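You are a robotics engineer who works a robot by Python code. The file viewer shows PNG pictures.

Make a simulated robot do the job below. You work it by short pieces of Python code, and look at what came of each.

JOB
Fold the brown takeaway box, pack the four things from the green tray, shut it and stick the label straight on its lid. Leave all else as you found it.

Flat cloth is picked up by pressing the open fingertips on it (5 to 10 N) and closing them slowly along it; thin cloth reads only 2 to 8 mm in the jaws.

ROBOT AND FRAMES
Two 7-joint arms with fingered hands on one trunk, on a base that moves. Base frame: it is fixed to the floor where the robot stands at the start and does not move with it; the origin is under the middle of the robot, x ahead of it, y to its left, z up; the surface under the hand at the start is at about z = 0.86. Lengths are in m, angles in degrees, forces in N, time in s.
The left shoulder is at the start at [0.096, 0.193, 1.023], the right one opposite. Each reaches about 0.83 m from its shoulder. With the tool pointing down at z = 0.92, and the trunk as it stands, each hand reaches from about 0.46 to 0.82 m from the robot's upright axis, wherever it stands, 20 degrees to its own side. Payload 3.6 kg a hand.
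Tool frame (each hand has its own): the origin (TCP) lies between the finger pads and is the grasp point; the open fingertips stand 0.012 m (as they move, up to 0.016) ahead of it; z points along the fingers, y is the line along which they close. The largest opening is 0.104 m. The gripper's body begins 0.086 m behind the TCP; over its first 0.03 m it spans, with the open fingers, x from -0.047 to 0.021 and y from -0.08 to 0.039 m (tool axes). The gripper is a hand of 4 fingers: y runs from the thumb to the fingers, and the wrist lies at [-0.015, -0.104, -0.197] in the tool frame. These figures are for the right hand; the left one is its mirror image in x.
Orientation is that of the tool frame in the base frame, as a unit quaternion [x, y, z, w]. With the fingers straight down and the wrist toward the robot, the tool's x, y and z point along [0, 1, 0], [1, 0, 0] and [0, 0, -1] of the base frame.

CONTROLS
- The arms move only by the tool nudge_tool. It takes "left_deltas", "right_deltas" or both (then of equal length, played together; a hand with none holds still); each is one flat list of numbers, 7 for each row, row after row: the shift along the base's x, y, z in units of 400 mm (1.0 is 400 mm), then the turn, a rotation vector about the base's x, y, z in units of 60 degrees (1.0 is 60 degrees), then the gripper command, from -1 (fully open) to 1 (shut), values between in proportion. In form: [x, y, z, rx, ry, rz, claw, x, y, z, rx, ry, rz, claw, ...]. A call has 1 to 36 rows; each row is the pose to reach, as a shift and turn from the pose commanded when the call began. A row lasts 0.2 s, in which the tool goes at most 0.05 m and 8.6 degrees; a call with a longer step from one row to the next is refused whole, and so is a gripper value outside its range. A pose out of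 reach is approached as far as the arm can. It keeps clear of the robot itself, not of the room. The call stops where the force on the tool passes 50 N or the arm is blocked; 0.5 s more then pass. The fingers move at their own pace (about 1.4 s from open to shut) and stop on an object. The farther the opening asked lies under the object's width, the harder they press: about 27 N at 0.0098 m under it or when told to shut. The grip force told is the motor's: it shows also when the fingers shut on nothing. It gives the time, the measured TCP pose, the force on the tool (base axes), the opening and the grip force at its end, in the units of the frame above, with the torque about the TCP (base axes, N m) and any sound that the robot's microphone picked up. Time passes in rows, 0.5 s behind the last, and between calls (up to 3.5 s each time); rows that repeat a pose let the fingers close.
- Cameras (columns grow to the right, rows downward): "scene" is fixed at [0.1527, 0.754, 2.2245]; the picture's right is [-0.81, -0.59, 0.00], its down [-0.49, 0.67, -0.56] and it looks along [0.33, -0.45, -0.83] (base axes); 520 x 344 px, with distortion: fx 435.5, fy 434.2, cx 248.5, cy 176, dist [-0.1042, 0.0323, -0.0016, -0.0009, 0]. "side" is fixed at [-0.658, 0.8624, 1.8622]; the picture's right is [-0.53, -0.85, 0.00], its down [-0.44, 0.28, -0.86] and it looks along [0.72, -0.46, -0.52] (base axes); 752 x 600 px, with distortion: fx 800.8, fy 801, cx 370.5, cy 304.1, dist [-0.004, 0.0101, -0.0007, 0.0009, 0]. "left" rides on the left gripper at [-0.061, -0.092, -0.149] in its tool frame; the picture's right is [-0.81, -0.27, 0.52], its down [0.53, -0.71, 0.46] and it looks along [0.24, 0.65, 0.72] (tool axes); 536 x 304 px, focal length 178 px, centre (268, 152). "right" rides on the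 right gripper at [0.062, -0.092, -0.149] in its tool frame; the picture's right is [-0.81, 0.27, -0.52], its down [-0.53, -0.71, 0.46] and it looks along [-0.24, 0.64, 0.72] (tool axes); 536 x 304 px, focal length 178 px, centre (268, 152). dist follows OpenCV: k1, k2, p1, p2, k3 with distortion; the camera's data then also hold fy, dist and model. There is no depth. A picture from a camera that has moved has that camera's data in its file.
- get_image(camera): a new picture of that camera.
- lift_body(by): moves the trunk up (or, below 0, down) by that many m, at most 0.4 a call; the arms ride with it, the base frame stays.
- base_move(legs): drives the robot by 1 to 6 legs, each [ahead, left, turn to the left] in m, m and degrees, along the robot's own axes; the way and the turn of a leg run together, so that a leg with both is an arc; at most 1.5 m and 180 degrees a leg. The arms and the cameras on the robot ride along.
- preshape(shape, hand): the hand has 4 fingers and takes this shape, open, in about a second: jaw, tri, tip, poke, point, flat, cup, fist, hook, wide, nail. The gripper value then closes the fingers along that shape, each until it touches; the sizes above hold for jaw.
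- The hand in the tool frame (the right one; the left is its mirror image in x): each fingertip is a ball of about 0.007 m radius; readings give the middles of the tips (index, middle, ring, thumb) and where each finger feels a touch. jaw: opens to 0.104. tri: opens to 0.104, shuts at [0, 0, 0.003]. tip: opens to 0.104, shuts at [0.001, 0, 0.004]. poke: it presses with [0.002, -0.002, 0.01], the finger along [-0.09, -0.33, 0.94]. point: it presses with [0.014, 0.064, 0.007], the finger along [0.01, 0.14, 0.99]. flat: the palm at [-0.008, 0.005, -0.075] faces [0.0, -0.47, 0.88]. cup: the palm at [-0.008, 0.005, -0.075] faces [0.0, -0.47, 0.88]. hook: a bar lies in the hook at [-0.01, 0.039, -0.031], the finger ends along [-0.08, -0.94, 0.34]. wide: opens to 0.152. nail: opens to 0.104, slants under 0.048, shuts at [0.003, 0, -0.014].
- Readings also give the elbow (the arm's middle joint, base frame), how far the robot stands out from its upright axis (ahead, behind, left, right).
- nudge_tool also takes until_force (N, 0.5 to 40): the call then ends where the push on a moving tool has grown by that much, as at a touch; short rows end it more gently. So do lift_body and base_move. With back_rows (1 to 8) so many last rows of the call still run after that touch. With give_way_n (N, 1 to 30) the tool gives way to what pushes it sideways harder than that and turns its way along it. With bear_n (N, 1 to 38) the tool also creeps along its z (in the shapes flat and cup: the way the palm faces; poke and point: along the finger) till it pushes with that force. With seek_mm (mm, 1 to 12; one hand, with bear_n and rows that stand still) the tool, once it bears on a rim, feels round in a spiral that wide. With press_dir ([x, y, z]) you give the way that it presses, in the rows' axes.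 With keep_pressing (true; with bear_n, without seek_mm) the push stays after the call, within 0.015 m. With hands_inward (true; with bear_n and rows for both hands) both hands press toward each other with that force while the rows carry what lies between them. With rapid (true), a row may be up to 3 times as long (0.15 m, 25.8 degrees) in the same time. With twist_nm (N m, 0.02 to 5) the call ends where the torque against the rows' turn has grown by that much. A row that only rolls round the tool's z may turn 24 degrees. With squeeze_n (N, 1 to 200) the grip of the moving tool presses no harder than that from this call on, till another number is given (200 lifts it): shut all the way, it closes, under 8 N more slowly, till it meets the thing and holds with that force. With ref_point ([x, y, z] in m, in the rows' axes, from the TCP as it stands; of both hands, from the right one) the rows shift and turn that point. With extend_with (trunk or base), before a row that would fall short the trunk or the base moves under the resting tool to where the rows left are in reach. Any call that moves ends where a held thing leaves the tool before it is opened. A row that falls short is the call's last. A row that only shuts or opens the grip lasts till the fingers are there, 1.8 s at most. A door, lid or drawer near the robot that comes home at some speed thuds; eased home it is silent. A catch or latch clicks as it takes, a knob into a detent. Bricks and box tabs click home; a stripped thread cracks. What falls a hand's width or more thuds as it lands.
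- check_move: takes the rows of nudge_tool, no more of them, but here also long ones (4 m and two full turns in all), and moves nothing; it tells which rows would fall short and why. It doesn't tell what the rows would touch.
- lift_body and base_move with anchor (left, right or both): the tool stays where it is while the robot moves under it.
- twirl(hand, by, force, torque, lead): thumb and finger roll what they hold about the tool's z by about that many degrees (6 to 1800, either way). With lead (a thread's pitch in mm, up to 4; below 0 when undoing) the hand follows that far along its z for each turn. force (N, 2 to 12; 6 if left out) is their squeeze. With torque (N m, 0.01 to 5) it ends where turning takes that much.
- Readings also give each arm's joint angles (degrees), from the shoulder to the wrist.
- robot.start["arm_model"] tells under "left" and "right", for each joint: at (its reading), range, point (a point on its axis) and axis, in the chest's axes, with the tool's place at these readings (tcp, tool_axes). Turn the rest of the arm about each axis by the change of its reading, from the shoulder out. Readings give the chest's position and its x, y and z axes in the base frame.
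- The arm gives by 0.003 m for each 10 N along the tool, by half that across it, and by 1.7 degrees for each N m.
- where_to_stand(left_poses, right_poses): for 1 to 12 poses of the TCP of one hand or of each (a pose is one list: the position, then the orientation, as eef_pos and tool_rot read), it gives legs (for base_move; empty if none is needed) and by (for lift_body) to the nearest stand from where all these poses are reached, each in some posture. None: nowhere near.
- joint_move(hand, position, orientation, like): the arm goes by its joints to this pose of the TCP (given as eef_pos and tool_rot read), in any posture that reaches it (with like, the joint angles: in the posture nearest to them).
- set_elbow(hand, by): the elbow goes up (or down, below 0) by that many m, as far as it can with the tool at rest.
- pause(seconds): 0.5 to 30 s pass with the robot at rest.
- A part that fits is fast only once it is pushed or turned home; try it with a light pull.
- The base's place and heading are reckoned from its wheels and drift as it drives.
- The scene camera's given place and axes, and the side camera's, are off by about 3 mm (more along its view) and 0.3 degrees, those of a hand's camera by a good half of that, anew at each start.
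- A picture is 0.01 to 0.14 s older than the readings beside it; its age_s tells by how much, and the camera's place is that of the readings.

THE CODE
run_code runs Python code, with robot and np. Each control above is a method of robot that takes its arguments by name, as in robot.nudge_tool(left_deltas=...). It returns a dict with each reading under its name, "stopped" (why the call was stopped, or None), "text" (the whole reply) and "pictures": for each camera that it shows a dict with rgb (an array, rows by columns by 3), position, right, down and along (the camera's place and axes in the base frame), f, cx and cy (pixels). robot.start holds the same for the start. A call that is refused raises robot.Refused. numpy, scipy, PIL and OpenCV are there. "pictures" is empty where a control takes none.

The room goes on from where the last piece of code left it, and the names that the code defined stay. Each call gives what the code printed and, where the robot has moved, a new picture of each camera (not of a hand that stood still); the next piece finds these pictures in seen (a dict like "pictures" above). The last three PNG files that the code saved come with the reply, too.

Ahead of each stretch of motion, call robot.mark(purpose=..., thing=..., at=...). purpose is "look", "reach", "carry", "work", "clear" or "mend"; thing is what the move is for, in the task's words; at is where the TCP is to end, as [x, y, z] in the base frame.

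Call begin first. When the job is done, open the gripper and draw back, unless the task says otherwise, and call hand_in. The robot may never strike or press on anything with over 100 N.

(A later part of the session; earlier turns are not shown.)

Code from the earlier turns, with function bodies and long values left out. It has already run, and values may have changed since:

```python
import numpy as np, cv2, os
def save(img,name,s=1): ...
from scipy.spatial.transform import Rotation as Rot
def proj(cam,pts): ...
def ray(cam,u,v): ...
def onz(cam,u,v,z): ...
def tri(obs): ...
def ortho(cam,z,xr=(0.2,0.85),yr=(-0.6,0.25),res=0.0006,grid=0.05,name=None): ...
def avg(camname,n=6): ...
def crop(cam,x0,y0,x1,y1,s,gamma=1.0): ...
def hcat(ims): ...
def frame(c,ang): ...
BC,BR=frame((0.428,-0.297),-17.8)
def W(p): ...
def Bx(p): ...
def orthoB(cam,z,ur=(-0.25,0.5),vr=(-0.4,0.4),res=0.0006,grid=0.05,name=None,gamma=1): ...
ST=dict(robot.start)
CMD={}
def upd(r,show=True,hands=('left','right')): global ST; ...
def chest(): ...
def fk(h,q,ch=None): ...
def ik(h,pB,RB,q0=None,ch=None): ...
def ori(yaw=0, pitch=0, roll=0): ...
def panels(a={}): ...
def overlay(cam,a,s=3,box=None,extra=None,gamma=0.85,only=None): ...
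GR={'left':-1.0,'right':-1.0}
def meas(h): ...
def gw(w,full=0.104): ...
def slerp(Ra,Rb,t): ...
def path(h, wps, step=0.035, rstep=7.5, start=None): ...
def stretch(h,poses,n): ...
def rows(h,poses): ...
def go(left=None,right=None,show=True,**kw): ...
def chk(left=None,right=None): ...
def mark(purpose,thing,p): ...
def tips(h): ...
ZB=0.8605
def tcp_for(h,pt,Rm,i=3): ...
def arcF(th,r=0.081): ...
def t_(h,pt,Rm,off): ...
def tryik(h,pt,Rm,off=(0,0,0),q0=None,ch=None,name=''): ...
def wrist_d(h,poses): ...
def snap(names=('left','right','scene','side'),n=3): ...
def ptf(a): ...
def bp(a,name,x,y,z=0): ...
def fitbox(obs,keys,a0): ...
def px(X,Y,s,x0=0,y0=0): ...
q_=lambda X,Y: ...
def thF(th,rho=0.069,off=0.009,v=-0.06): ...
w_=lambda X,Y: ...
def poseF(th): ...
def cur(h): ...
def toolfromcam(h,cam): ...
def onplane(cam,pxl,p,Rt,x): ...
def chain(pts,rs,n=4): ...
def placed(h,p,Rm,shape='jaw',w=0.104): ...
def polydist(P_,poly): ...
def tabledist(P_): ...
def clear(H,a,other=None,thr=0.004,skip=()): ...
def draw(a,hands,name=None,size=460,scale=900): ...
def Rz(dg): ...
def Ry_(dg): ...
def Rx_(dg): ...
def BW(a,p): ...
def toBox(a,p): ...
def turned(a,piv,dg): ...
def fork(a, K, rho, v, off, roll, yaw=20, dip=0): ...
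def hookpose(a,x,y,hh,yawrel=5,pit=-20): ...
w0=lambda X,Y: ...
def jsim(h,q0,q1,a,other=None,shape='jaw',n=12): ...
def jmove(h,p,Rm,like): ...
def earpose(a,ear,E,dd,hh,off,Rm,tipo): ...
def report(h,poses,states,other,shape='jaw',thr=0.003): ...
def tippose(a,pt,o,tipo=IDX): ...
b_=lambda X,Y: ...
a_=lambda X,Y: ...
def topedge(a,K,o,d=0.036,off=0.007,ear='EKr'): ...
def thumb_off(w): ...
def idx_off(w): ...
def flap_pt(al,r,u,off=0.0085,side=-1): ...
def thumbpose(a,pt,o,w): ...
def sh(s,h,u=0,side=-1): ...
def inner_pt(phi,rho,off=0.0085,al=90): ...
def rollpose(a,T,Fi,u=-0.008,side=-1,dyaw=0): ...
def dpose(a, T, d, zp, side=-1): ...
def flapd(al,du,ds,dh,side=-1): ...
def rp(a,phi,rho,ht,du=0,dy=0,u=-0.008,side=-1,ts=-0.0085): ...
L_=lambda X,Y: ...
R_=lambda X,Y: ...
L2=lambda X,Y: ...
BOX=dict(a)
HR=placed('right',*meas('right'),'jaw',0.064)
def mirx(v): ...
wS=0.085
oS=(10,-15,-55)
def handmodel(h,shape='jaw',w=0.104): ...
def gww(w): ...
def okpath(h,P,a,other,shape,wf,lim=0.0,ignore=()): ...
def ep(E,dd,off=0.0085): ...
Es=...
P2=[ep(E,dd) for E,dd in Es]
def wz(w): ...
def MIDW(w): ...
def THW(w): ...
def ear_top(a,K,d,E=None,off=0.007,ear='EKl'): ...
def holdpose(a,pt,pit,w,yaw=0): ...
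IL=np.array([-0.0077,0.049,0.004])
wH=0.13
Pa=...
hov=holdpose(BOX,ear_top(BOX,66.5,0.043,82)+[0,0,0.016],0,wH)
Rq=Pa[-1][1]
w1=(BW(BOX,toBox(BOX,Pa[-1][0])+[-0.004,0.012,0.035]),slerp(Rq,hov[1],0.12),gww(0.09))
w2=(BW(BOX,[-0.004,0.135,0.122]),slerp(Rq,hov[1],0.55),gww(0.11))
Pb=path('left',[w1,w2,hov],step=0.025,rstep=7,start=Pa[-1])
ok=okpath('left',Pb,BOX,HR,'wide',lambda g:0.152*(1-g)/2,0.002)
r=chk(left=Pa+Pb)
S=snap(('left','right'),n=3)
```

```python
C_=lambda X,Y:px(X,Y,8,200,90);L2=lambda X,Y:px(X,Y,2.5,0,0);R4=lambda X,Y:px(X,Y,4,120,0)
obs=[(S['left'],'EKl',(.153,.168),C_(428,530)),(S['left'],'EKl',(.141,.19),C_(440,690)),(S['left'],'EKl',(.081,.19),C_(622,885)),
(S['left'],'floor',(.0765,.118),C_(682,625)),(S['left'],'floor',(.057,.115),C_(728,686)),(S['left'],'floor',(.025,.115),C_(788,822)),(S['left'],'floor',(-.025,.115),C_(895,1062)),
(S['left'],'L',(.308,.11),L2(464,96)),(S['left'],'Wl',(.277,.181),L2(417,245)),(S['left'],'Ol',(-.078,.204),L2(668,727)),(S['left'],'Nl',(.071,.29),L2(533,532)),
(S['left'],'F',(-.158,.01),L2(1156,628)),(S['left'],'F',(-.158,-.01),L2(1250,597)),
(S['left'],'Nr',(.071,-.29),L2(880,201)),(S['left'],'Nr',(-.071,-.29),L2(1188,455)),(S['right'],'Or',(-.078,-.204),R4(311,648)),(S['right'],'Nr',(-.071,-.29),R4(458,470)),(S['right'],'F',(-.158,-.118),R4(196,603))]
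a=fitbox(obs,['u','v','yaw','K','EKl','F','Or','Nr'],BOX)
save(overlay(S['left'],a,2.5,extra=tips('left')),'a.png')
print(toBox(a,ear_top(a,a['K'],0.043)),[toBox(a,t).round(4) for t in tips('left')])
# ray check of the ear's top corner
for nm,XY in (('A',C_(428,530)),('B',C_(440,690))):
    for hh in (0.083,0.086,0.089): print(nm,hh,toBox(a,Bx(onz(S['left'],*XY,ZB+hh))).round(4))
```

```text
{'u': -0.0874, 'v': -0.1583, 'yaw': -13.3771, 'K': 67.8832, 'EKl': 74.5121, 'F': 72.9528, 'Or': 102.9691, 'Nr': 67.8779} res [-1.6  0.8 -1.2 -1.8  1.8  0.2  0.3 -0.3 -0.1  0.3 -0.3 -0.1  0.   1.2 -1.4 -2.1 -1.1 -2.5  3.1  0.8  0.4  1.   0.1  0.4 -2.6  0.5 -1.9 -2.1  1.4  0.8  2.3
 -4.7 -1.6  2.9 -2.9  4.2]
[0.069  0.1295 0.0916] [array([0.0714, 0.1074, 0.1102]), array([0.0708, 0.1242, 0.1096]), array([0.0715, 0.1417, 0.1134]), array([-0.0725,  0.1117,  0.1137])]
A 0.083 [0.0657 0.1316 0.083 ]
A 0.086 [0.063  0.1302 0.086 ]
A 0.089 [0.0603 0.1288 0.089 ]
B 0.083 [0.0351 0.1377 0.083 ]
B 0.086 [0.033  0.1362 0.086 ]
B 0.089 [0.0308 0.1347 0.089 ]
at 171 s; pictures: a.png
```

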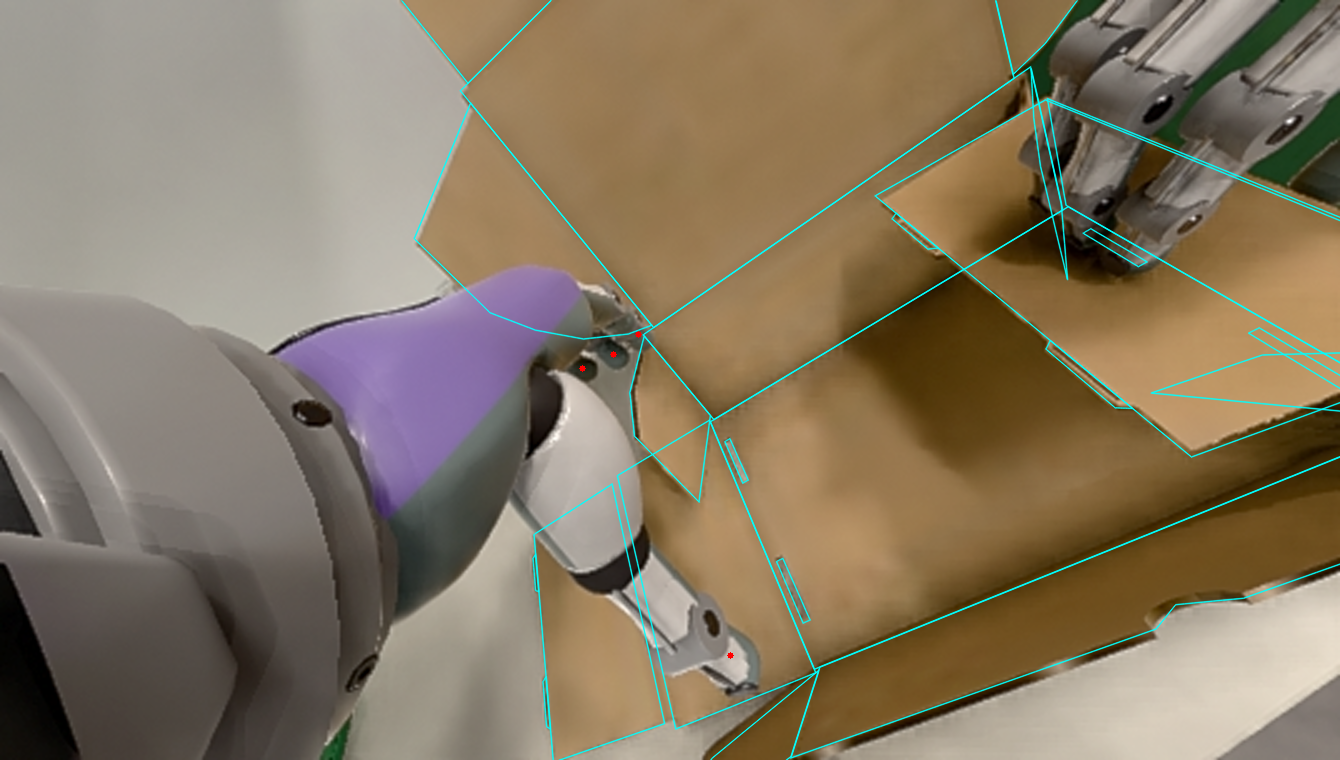

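```python
BOX=dict(a,Or=101,Nr=72,F=72.5)
def MIDW(w): return np.array([0.0107,w/2+0.0071,wz(w)])
def THW(w): return np.array([0,-w/2-0.0064,wz(w)-0.002])
k1=holdpose(BOX,BW(BOX,[0.0695,0.129,0.100]),-2,wH,5);k2=holdpose(BOX,BW(BOX,[0.068,0.129,0.085]),-3,wH,5)
P=path('left',[k1,(*k2,0.003)],step=0.01)
mark('reach','front and back wall of the box',k2[0]);r=go(left=P,until_force=3)
print(r.get('left_touch'),[toBox(BOX,t).round(4) for t in tips('left')])
S=snap(('left',),n=2)
save(overlay(S['left'],BOX,2.5,extra=tips('left')),'a.png');save(crop(S['left'],200,90,340,230,8,0.8),'c.png')
```

```text
t 173.1 stopped: stopped in row 6 (left hand): the force on the tool changed by as much as was asked; the commanded pose now lies on the row's line, as far along as the tool got
  left B [-0.0644 -0.0501  0.9531] y [ 0.99 -0.14 -0.06] z [-0.05  0.01 -1.  ] F_B [ 1.2 -0.6  2.5] w 0.1299 gf 0.0 q [100.1, 15.8, -88.9, 111.0, 43.7, -90.3, 85.9]
  > left_touch: [-, [0.0107, 0.0747, 0.0027], -, -]
  > right_touch: [-, [-0.0107, 0.0362, 0.0126], -, -]
  > left joints allow a turn about the tool's z of: [220.0, -110.0]
  > stopped in row 6 (left hand): the force on the tool changed by as much as was asked; the commanded pose now lies on the row's line, as far along as the tool got
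[None, [0.0107, 0.0747, 0.0027], None, None] [array([0.0703, 0.1113, 0.0934]), array([0.0692, 0.1286, 0.0924]), array([0.0677, 0.1455, 0.0967]), array([-0.0732,  0.1038,  0.103 ])]
at 173 s; pictures: scene, left, side, a.png, c.png
```

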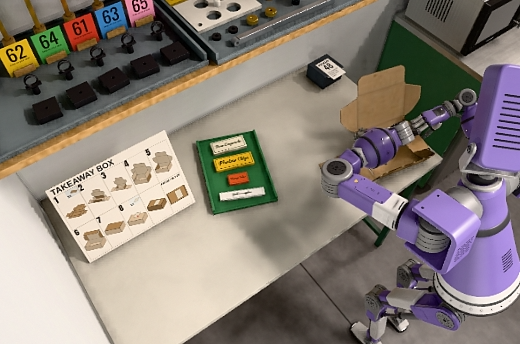

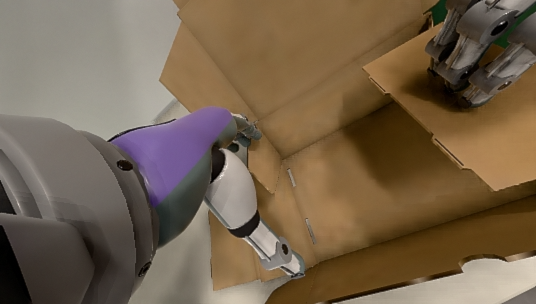

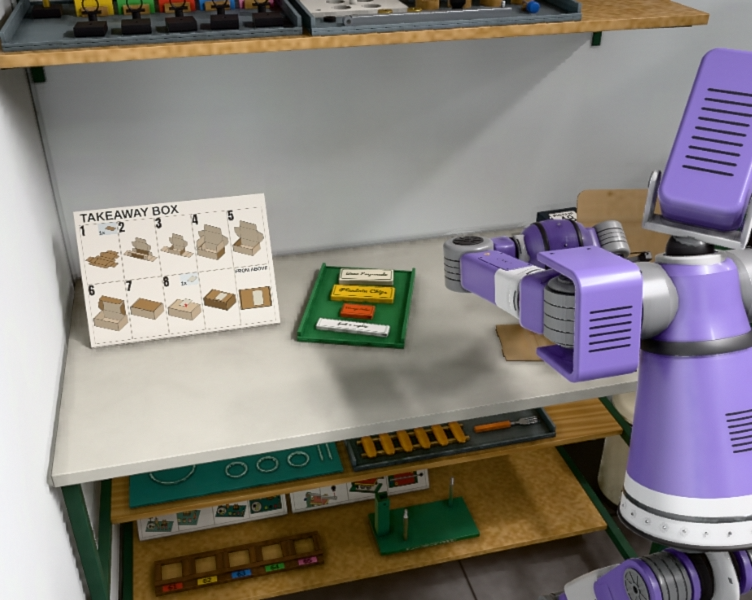

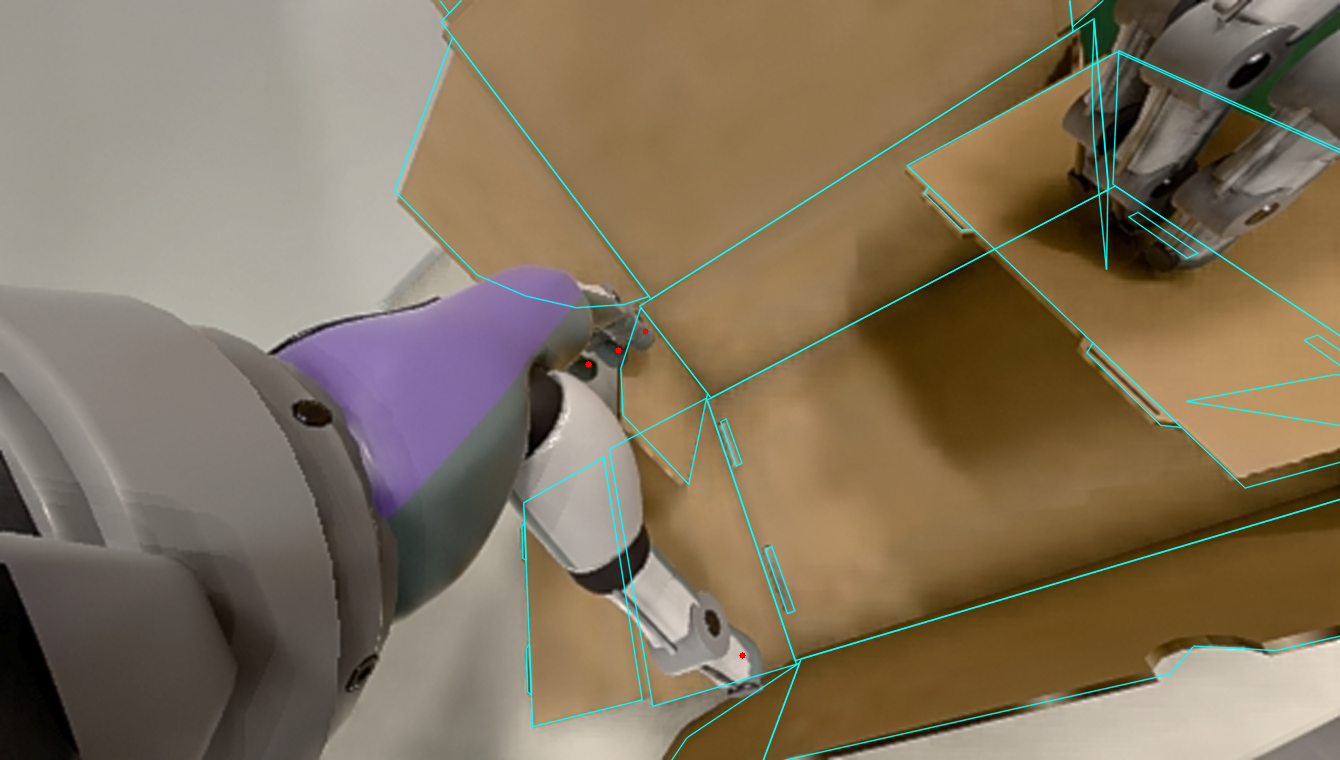

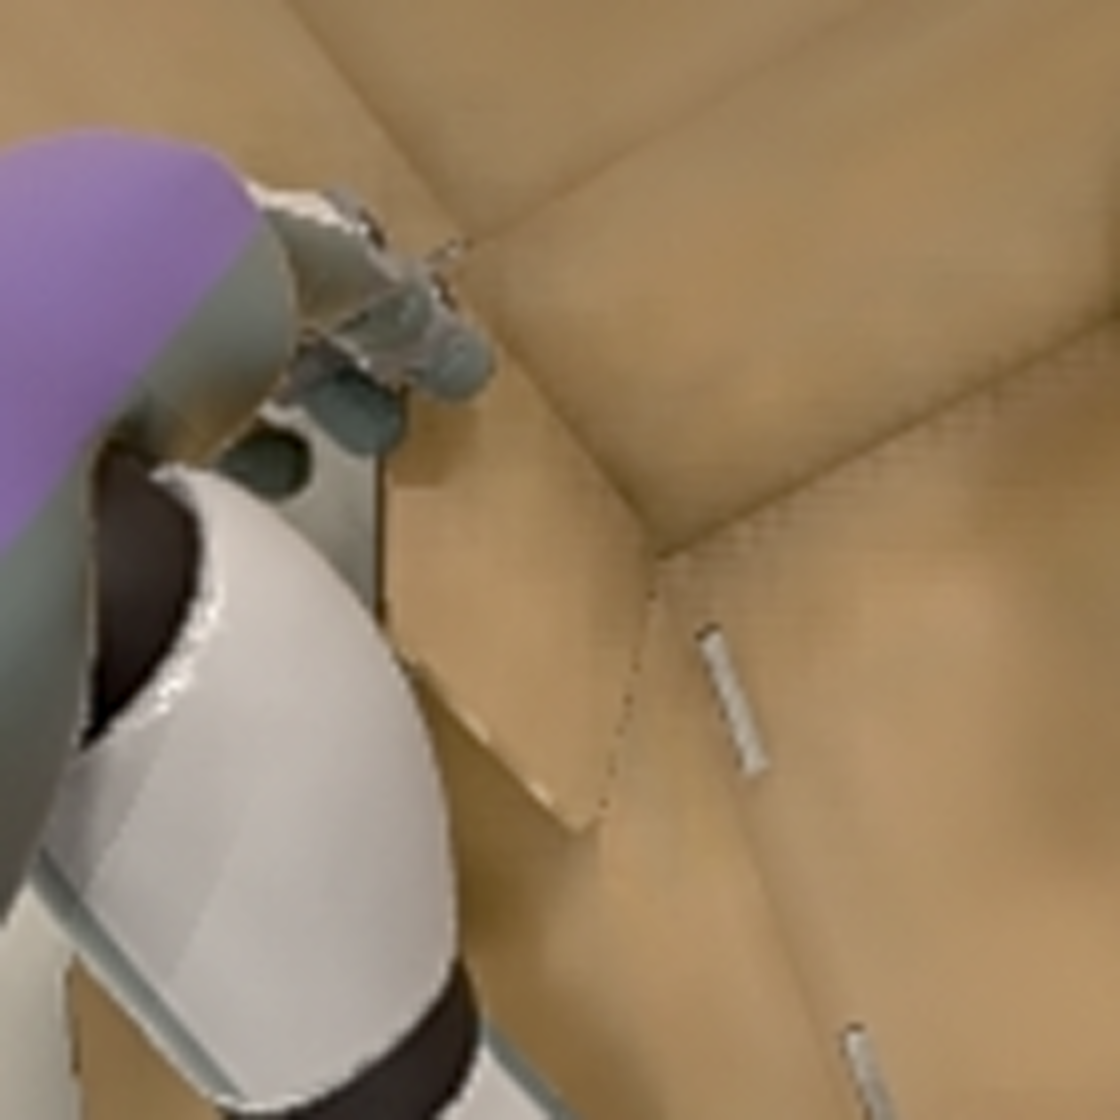

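```python
def rp2(a,Fi,pit,w,u=-0.008,side=-1,fo=None):
    Rm=Rz(a['yaw'])@ori(-side*90,pit);fo=np.array([0,idx_off(w)[1],0.0037]) if fo is None else fo
    return BW(a,sh(Fi[0],Fi[1],u,side))-Rm@fo,Rm,gw(w)
wR=0.104*(1-GR['right'])/2;print(wR,toBox(BOX,cur('right')[0]),[toBox(BOX,t).round(4) for t in tips('right')])
KEY=[rp2(BOX,(0.060,0.102),30,wR,-0.011),rp2(BOX,(0.052,0.104),38,wR,-0.011),rp2(BOX,(0.043,0.1055),46,wR,-0.011)]
for k in KEY: print(toBox(BOX,k[0]+k[1]@thumb_off(wR)).round(4))
P=path('right',KEY,step=0.006,rstep=4);r=chk(right=P)
if 'every row' in r['text']:
    mark('work','right side wall of the box',P[-1][0]);r=go(right=P+[P[-1]])
    print(r.get('right_touch'),[toBox(BOX,t).round(4) for t in tips('right')],r['left_wrist_force'])
    S=snap(('left','right'),n=2)
    A1=dict(BOX,Or=90,Nr=76,EFr=92,EKr=92)
    save(overlay(S['left'],A1,2.5),'a.png');save(overlay(S['right'],A1,2.5),'b.png')
```

```text
0.06381352861851285 [-0.0062 -0.0953  0.0806] [array([-0.0137, -0.0567,  0.1021]), array([ 0.0037, -0.0599,  0.1007]), array([ 0.0207, -0.0576,  0.1061]), array([-0.0092, -0.1276,  0.067 ])]
[-0.011  -0.1294  0.064 ]
[-0.011  -0.1314  0.0569]
[-0.011  -0.1333  0.0502]
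every row is in reach
right fingertips at the last pose, as now bent (base frame): [[0.241, -0.478, 0.971], [0.254, -0.488, 0.968], [0.269, -0.498, 0.974], [0.216, -0.527, 0.914]]
t 175.1 stopped: None
  right B [-0.1248 -0.2583  0.9452] y [0.18 0.67 0.72] z [ 0.17  0.7  -0.69] F_B [-1.2 -0.8  0.1] w 0.0643 gf 0.0 q [25.7, 30.6, 25.9, 88.9, 112.5, -100.3, -76.0]
  > left_touch: [-, [0.0102, 0.0746, 0.003], -, -]
  > right_touch: [-, [-0.0125, 0.0385, 0.0108], -, -]
  > right joints allow a turn about the tool's z of: [220.0, -110.0]
[None, [-0.0125, 0.0385, 0.0108], None, None] [array([-0.0186, -0.0758,  0.1104]), array([-0.0014, -0.0755,  0.1111]), array([ 0.0158, -0.0784,  0.1139]), array([-0.0148, -0.1309,  0.0534])] [-0.8, 0.6, 3.0]
at 175 s; pictures: scene, right, side, a.png, b.png
```

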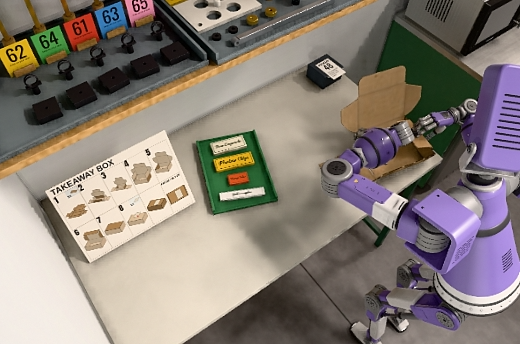

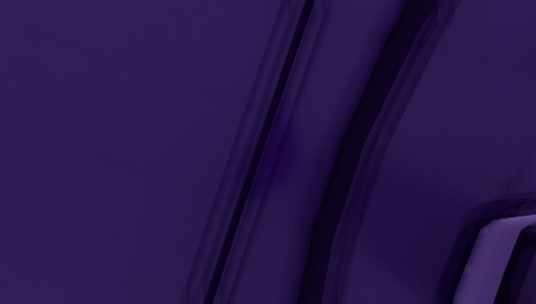

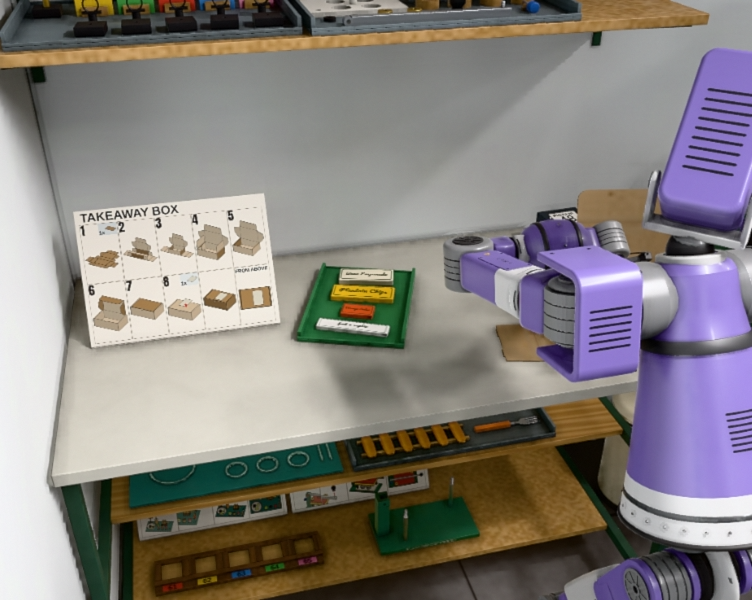

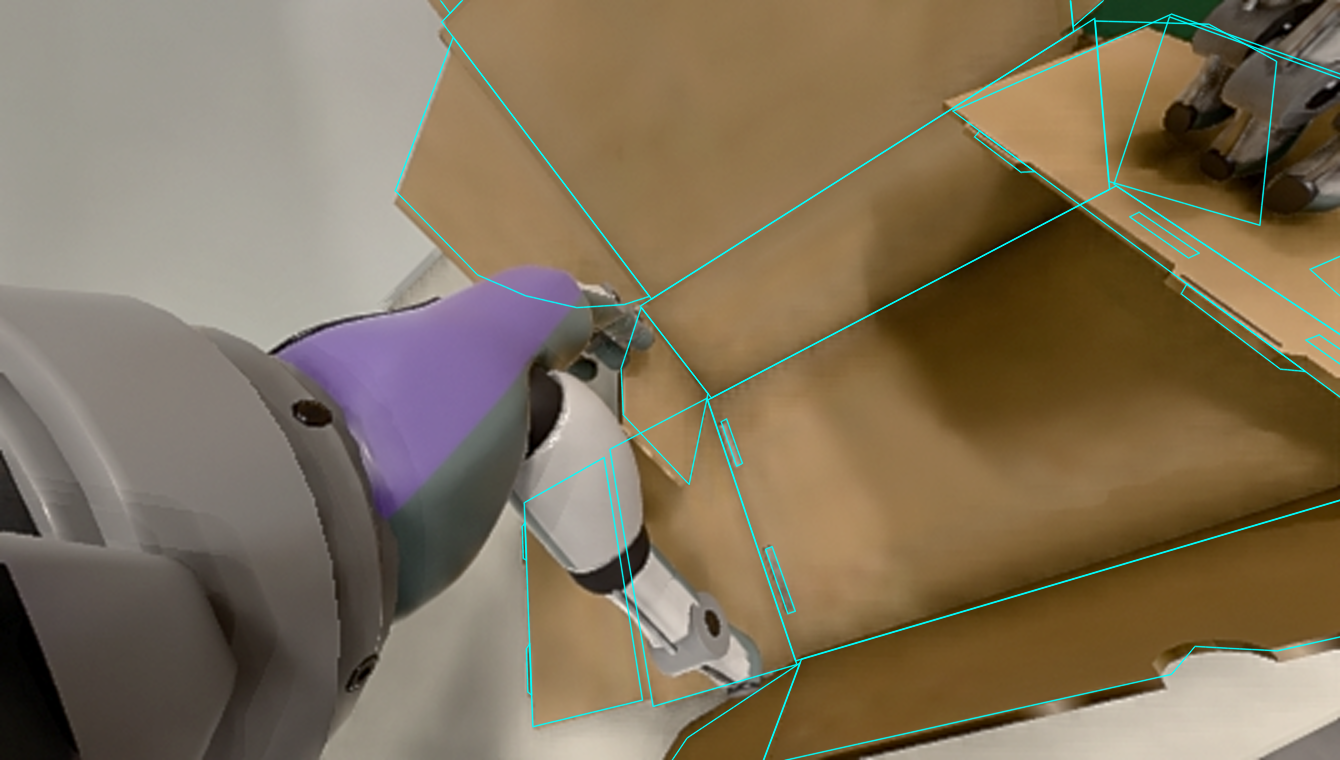

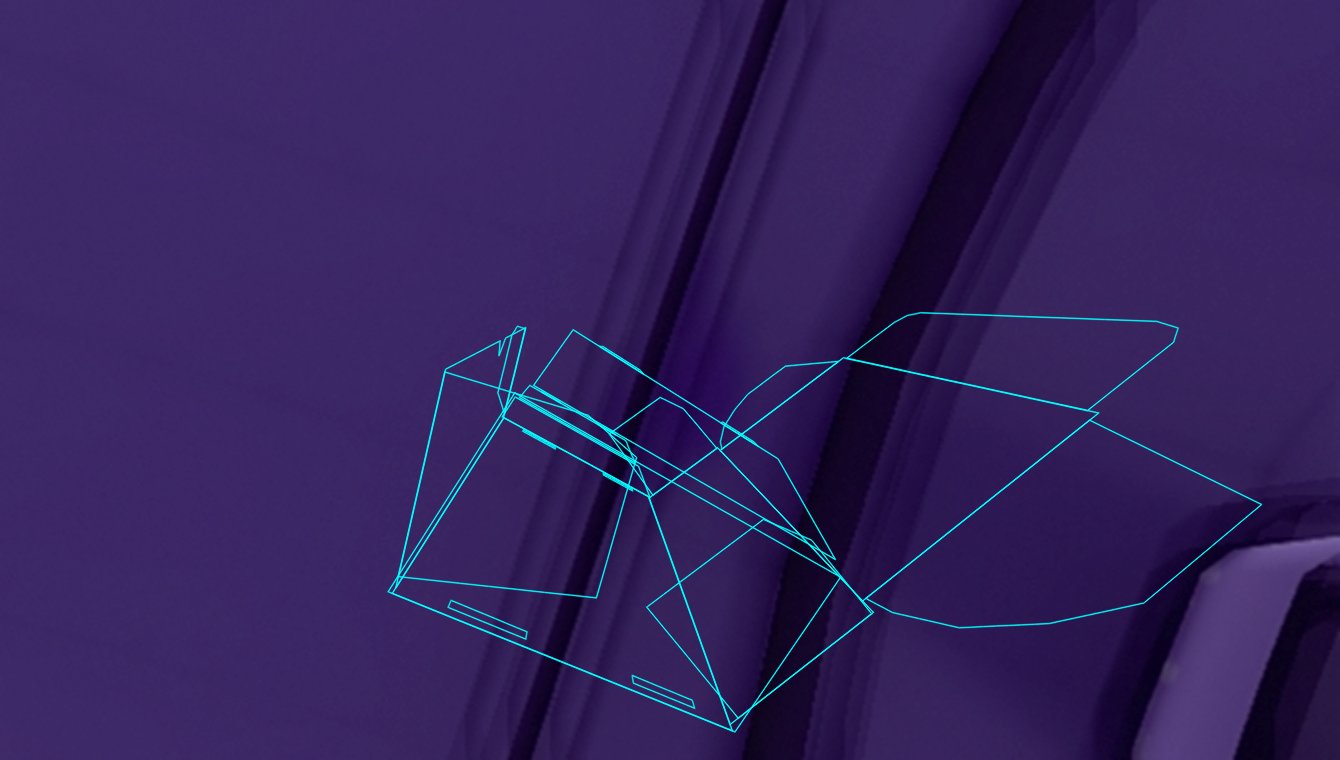

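```python
CMD.pop('right',None)
save(crop(S['left'],360,0,536,170,7,0.8),'a.png')
save(crop(avg('scene',3),350,90,470,190,10,0.8),'b.png')
obs=[(S['left'],'Nr',(.071,-.29),L2(945,106)),(S['left'],'Nr',(.074,-.21),L2(1148,30)),(S['left'],'Nr',(-.027,-.29),L2(1176,268)),(S['left'],'Nr',(-.055,-.29),L2(1300,355))]
a=fitbox(obs,['Or','Nr'],BOX)
print(ST['right_joint angles'],ST['right_elbow'])
```

```text
{'Or': 95.0318, 'Nr': 64.2274} res [-2.1 -3.1  0.  -0.4  1.   1.8  1.   3.3]
[25.7, 30.6, 25.9, 88.9, 112.5, -100.3, -76.0] [-0.0751, -0.499, 0.9582]
at 175 s; pictures: a.png, b.png
```

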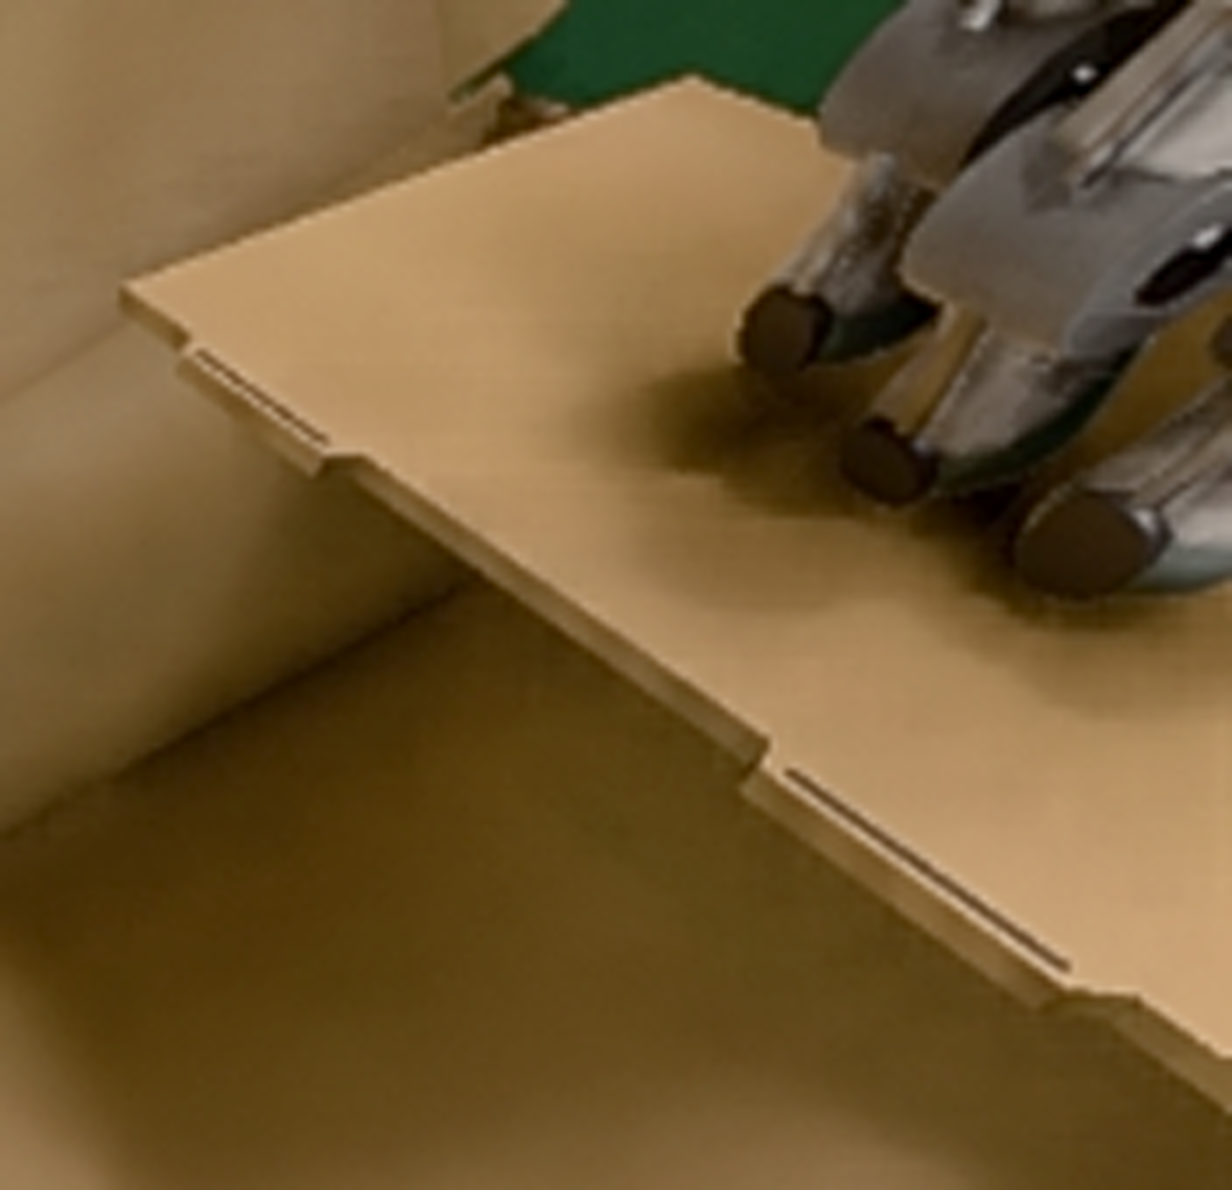

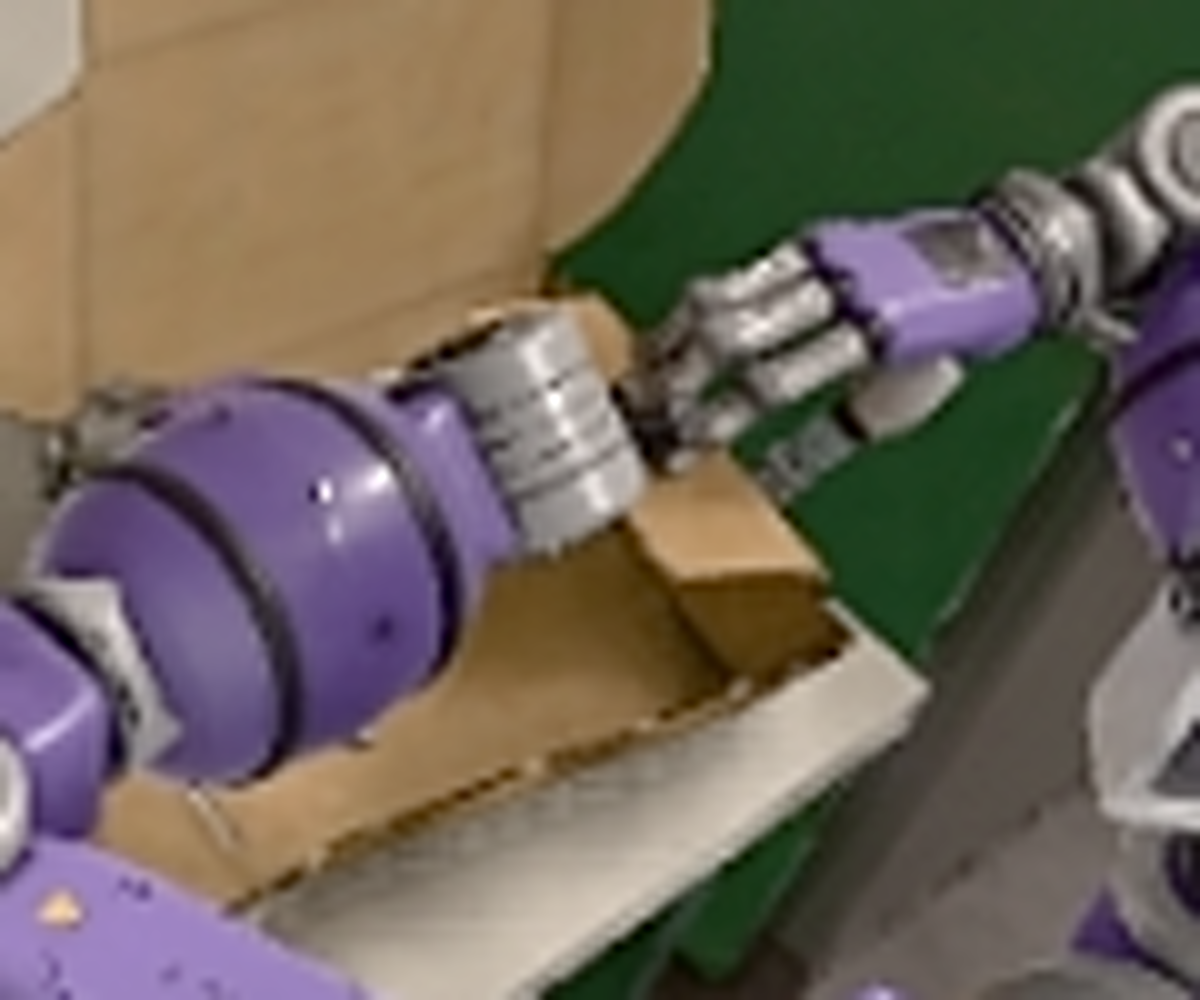

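```python
def onplane(cam,XY,a,axis,val):
    d=ray(cam,*XY);o=toBox(a,Bx(cam['position']));dd=(d@BR)@Rz(a['yaw']);t=(val-o[axis])/dd[axis];return o+t*dd
A7=lambda X,Y:px(X,Y,7,360,0)
for nm,XY,us in (('top',A7(693,77),(0.072,0.074,0.076,0.078)),('free',A7(122,287),(0.069,0.071,0.073)),('tab a',A7(190,340),(0.055,0.057)),('tab b',A7(768,742),(-0.027,-0.025)),('tab c',A7(1135,997),(-0.055,-0.057))):
    for u in us:
        p=onplane(S['left'],XY,BOX,0,u);print(nm,u,'s %.4f h %.4f'%(p[1]+0.121,p[2]))
print(toBox(BOX,Bx(S['left']['position'])))
```

```text
top 0.072 s 0.0133 h 0.0903
top 0.074 s 0.0113 h 0.0883
top 0.076 s 0.0093 h 0.0862
top 0.078 s 0.0073 h 0.0842
free 0.069 s 0.0855 h 0.1148
free 0.071 s 0.0845 h 0.1131
free 0.073 s 0.0834 h 0.1113
tab a 0.055 s 0.0853 h 0.1140
tab a 0.057 s 0.0841 h 0.1121
tab b -0.027 s 0.0880 h 0.1208
tab b -0.025 s 0.0852 h 0.1162
tab c -0.055 s 0.0875 h 0.1209
tab c -0.057 s 0.0936 h 0.1306
[-0.0806  0.0441  0.2458]
at 175 s; pictures: none, as the robot has not moved
```

```python
def wz(w): return float(np.interp(w,[0,0.085,0.104,0.13,0.152],[0.004,0.0048,0.0035,-0.0043,-0.013]))
def MIDW(w): return np.array([0.0107,float(np.interp(w,[0,0.085,0.13,0.152],[0.007,0.0485,0.0721,0.0849])),wz(w)])
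def THW(w): return np.array([0,-float(np.interp(w,[0,0.085,0.13,0.152],[0.008,0.0495,0.0714,0.084])),wz(w)-0.002])
m0=toBox(BOX,cur('left')[0]+cur('left')[1]@MIDW(wH));print(m0)
r0=np.hypot(m0[0]-0.0765,m0[2]);a0=np.degrees(np.arctan2(m0[0]-0.0765,m0[2]));K0=67.9
def harc(K,v,dr=-0.0015):
    an=np.radians(a0-(K-K0));return BW(BOX,[0.0765+(r0+dr)*np.sin(an),v,(r0+dr)*np.cos(an)])
KEY=[holdpose(BOX,harc(K,v,dr),pit,w,5) for K,v,dr,pit,w in ((69.5,0.1286,-0.001,-3,0.13),(72,0.128,-0.0015,-3,0.13),(75,0.127,-0.0015,-3.5,0.13),(78,0.126,-0.0015,-4,0.134),(81,0.125,-0.0015,-4,0.138),(84,0.124,-0.0015,-4,0.142),(86,0.1235,-0.0015,-4,0.142),(88,0.123,-0.0015,-4,0.142))]
for k in KEY: print(toBox(BOX,k[0]+k[1]@MIDW(0.152*(1-k[2])/2)).round(4),toBox(BOX,k[0]+k[1]@THW(0.152*(1-k[2])/2)).round(4))
pr,Rr=cur('right');PR=[(pr+Rz(BOX['yaw'])@np.array([0.003,-0.0045,-0.002])*t,Rr,GR['right']) for t in (0.3,0.6,1,1,1,1,1,1)]
r=chk(left=KEY,right=PR)
if 'every row' in r['text']:
    mark('work','back wall of the box',KEY[-1][0]);r=go(left=KEY+[KEY[-1]],right=PR+[PR[-1]],until_force=9)
    print(r.get('left_touch'),[toBox(BOX,t).round(4) for t in tips('left')])
    S=snap(('left',),n=2)
    A1=dict(BOX,K=88,EKl=83,Or=90,Nr=72,EFr=92,EKr=92)
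    save(overlay(S['left'],A1,2.5,extra=tips('left')),'a.png')
```

```text
[0.0684 0.1282 0.0929]
[0.0659 0.1286 0.0916] [-0.0758  0.1055  0.1011]
[0.062  0.128  0.0906] [-0.0798  0.1049  0.1001]
[0.0573 0.127  0.0897] [-0.0844  0.1039  0.1004]
[0.0526 0.126  0.0886] [-0.0935  0.1025  0.1009]
[0.048  0.125  0.0872] [-0.1027  0.1011  0.0998]
[0.0435 0.124  0.0856] [-0.1118  0.0997  0.0985]
[0.0405 0.1235 0.0844] [-0.1148  0.0992  0.0973]
[0.0376 0.123  0.0831] [-0.1177  0.0987  0.096 ]
every row is in reach
left fingertips at the last pose, as now bent (base frame): [[0.378, -0.346, 0.939], [0.386, -0.331, 0.937], [0.394, -0.316, 0.941], [0.252, -0.278, 0.951]]
right fingertips at the last pose, as now bent (base frame): [[0.241, -0.483, 0.969], [0.256, -0.492, 0.97], [0.269, -0.503, 0.972], [0.216, -0.533, 0.912]]
t 177.7 stopped: None
  left B [-0.102  -0.0453  0.9414] y [ 0.99 -0.14 -0.06] z [-0.06 -0.   -1.  ] F_B [-1.4  0.9  7.3] w 0.1422 gf 0.0 q [97.2, 16.9, -90.2, 118.4, 40.7, -93.6, 91.2]
  right B [-0.1224 -0.2651  0.9431] y [0.18 0.67 0.72] z [ 0.17  0.7  -0.69] F_B [ 0.4 -0.1  3.2] w 0.0642 gf 0.0 q [25.2, 33.3, 23.6, 87.1, 114.7, -98.5, -77.9]
  > left_touch: [-, [0.0088, 0.0823, -0.0006], -, -]
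  > right_touch: [-, [-0.012, 0.0385, 0.0122], -, -]
  > left joints allow a turn about the tool's z of: [240.0, -90.0]
  > right joints allow a turn about the tool's z of: [230.0, -110.0]
[None, [0.0088, 0.0823, -0.0006], None, None] [array([0.0376, 0.1076, 0.0866]), array([0.037 , 0.1246, 0.0853]), array([0.0369, 0.1402, 0.0883]), array([-0.1184,  0.0999,  0.0957])]
at 178 s; pictures: scene, right, left, side, a.png
```

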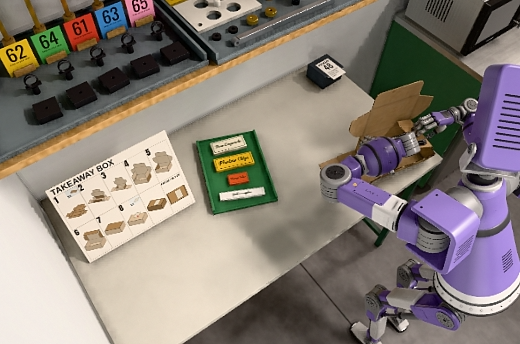

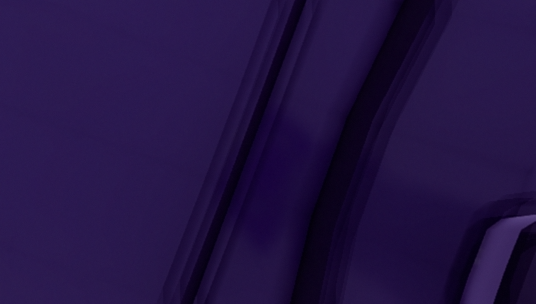

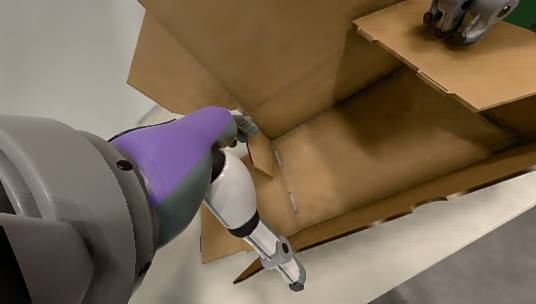

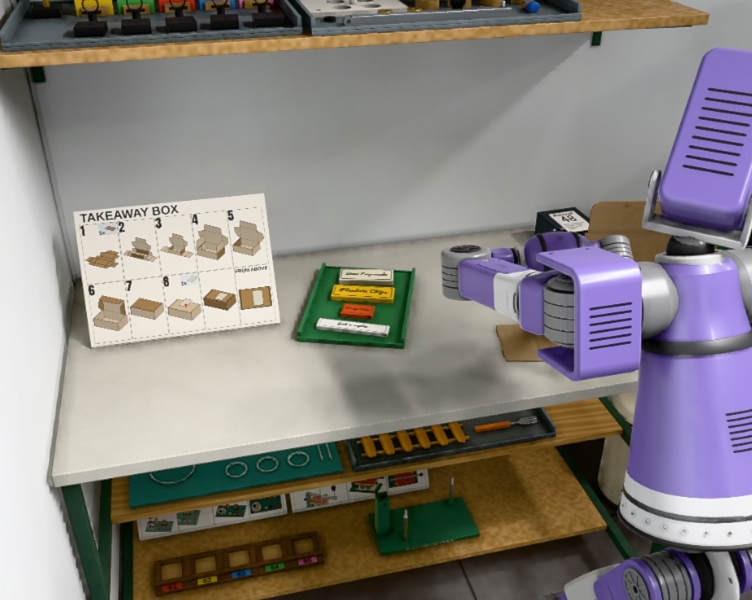

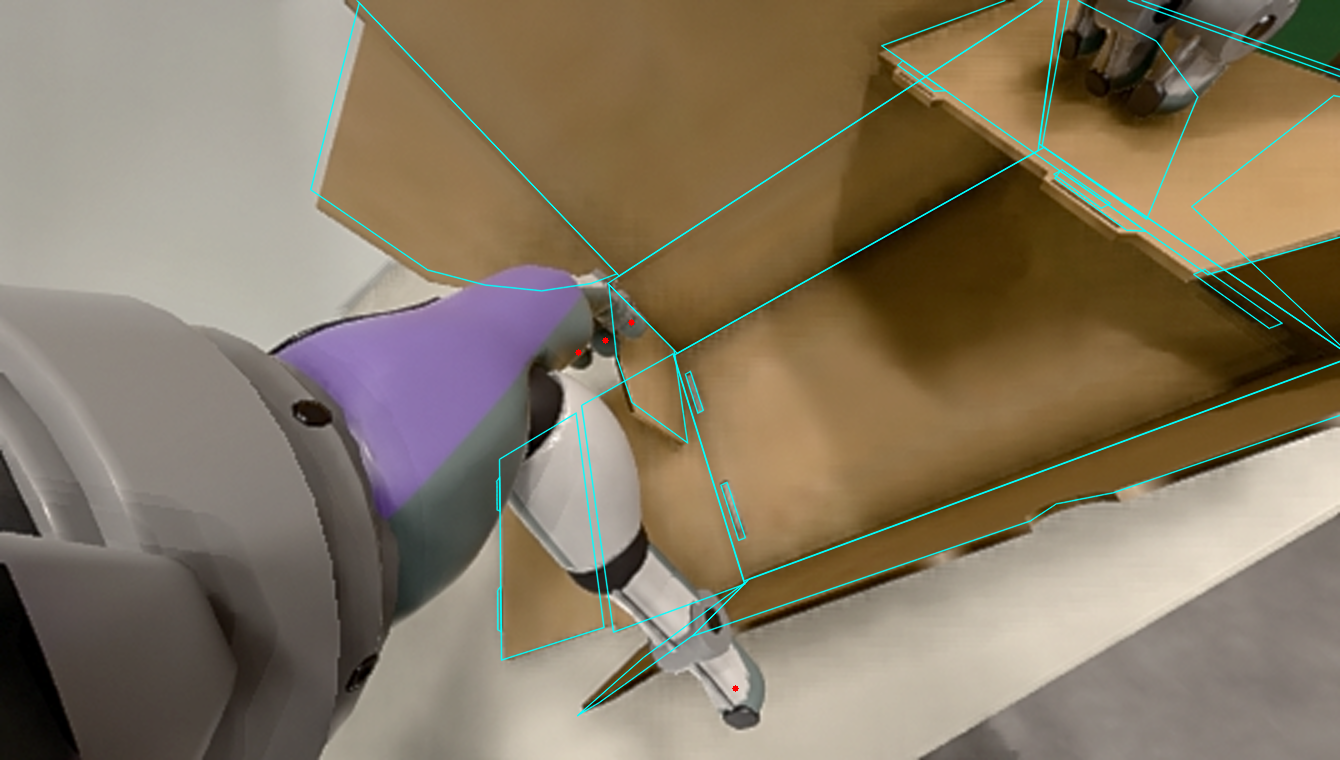

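```python
BOX=dict(BOX,K=88.5,EKl=83,Or=91,Nr=73,EFr=95,EKr=92,F=72)
Mp=harc(88,0.1225,-0.001)
KEY=[holdpose(BOX,Mp+Rz(BOX['yaw'])@np.array([du,0,0]),pit,w,5) for pit,w,du in ((-1,0.142,0),(2,0.142,0),(5,0.142,0),(7,0.142,0),(7.3,0.1385,0),(7.6,0.135,0.0003),(7.9,0.1315,0.0006),(8.2,0.128,0.001),(8.5,0.1245,0.0012))]
for k in KEY: print(toBox(BOX,k[0]+k[1]@MIDW(0.152*(1-k[2])/2)).round(4),toBox(BOX,k[0]+k[1]@THW(0.152*(1-k[2])/2)).round(4))
r=chk(left=KEY)
if 'every row' in r['text']:
    mark('work','front wall of the box',KEY[-1][0]);r=go(left=KEY+[KEY[-1]],until_force=9)
    print(r.get('left_touch'),[toBox(BOX,t).round(4) for t in tips('left')],r['right_wrist_force'])
    S=snap(('left',),n=2)
    A1=dict(BOX,F=86)
    save(overlay(S['left'],A1,2.5,extra=tips('left')),'a.png')
```

```text
[0.0374 0.1225 0.0835] [-0.1184  0.0981  0.0883]
[0.0374 0.1225 0.0835] [-0.1184  0.0981  0.08  ]
[0.0374 0.1225 0.0835] [-0.118   0.0982  0.0718]
[0.0374 0.1225 0.0835] [-0.1175  0.0982  0.0663]
[0.0374 0.1225 0.0835] [-0.1135  0.0986  0.066 ]
[0.0377 0.1225 0.0835] [-0.1091  0.0989  0.0658]
[0.038  0.1225 0.0835] [-0.1047  0.0993  0.0655]
[0.0384 0.1225 0.0835] [-0.1005  0.0996  0.0653]
[0.0386 0.1225 0.0835] [-0.0967  0.0999  0.0651]
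every row is in reach
left fingertips at the last pose, as now bent (base frame): [[0.392, -0.353, 0.951], [0.4, -0.339, 0.95], [0.408, -0.325, 0.953], [0.256, -0.28, 0.929]]
t 180.2 stopped: None
  left B [-0.0909 -0.0481  0.9306] y [ 0.98 -0.14  0.14] z [ 0.14 -0.03 -0.99] F_B [-1.5  0.7  3.1] w 0.1341 gf 5.2 q [96.3, 16.6, -96.9, 121.3, 25.4, -93.9, 96.6]
  > left_touch: [-, [0.0107, 0.0781, 0.0003], -, [0.0012, -0.0582, -0.0191]]
  > right_touch: [-, [-0.0127, 0.0382, 0.012], -, -]
  > left joints allow a turn about the tool's z of: [70.0, -80.0]
[None, [0.0107, 0.0781, 0.0003], None, [0.0012, -0.0582, -0.0191]] [array([0.0404, 0.1065, 0.0872]), array([0.043 , 0.1246, 0.0874]), array([0.0369, 0.1396, 0.0851]), array([-0.0985,  0.0995,  0.0653])] [0.7, 0.6, 1.0]
at 180 s; pictures: scene, left, side, a.png
```

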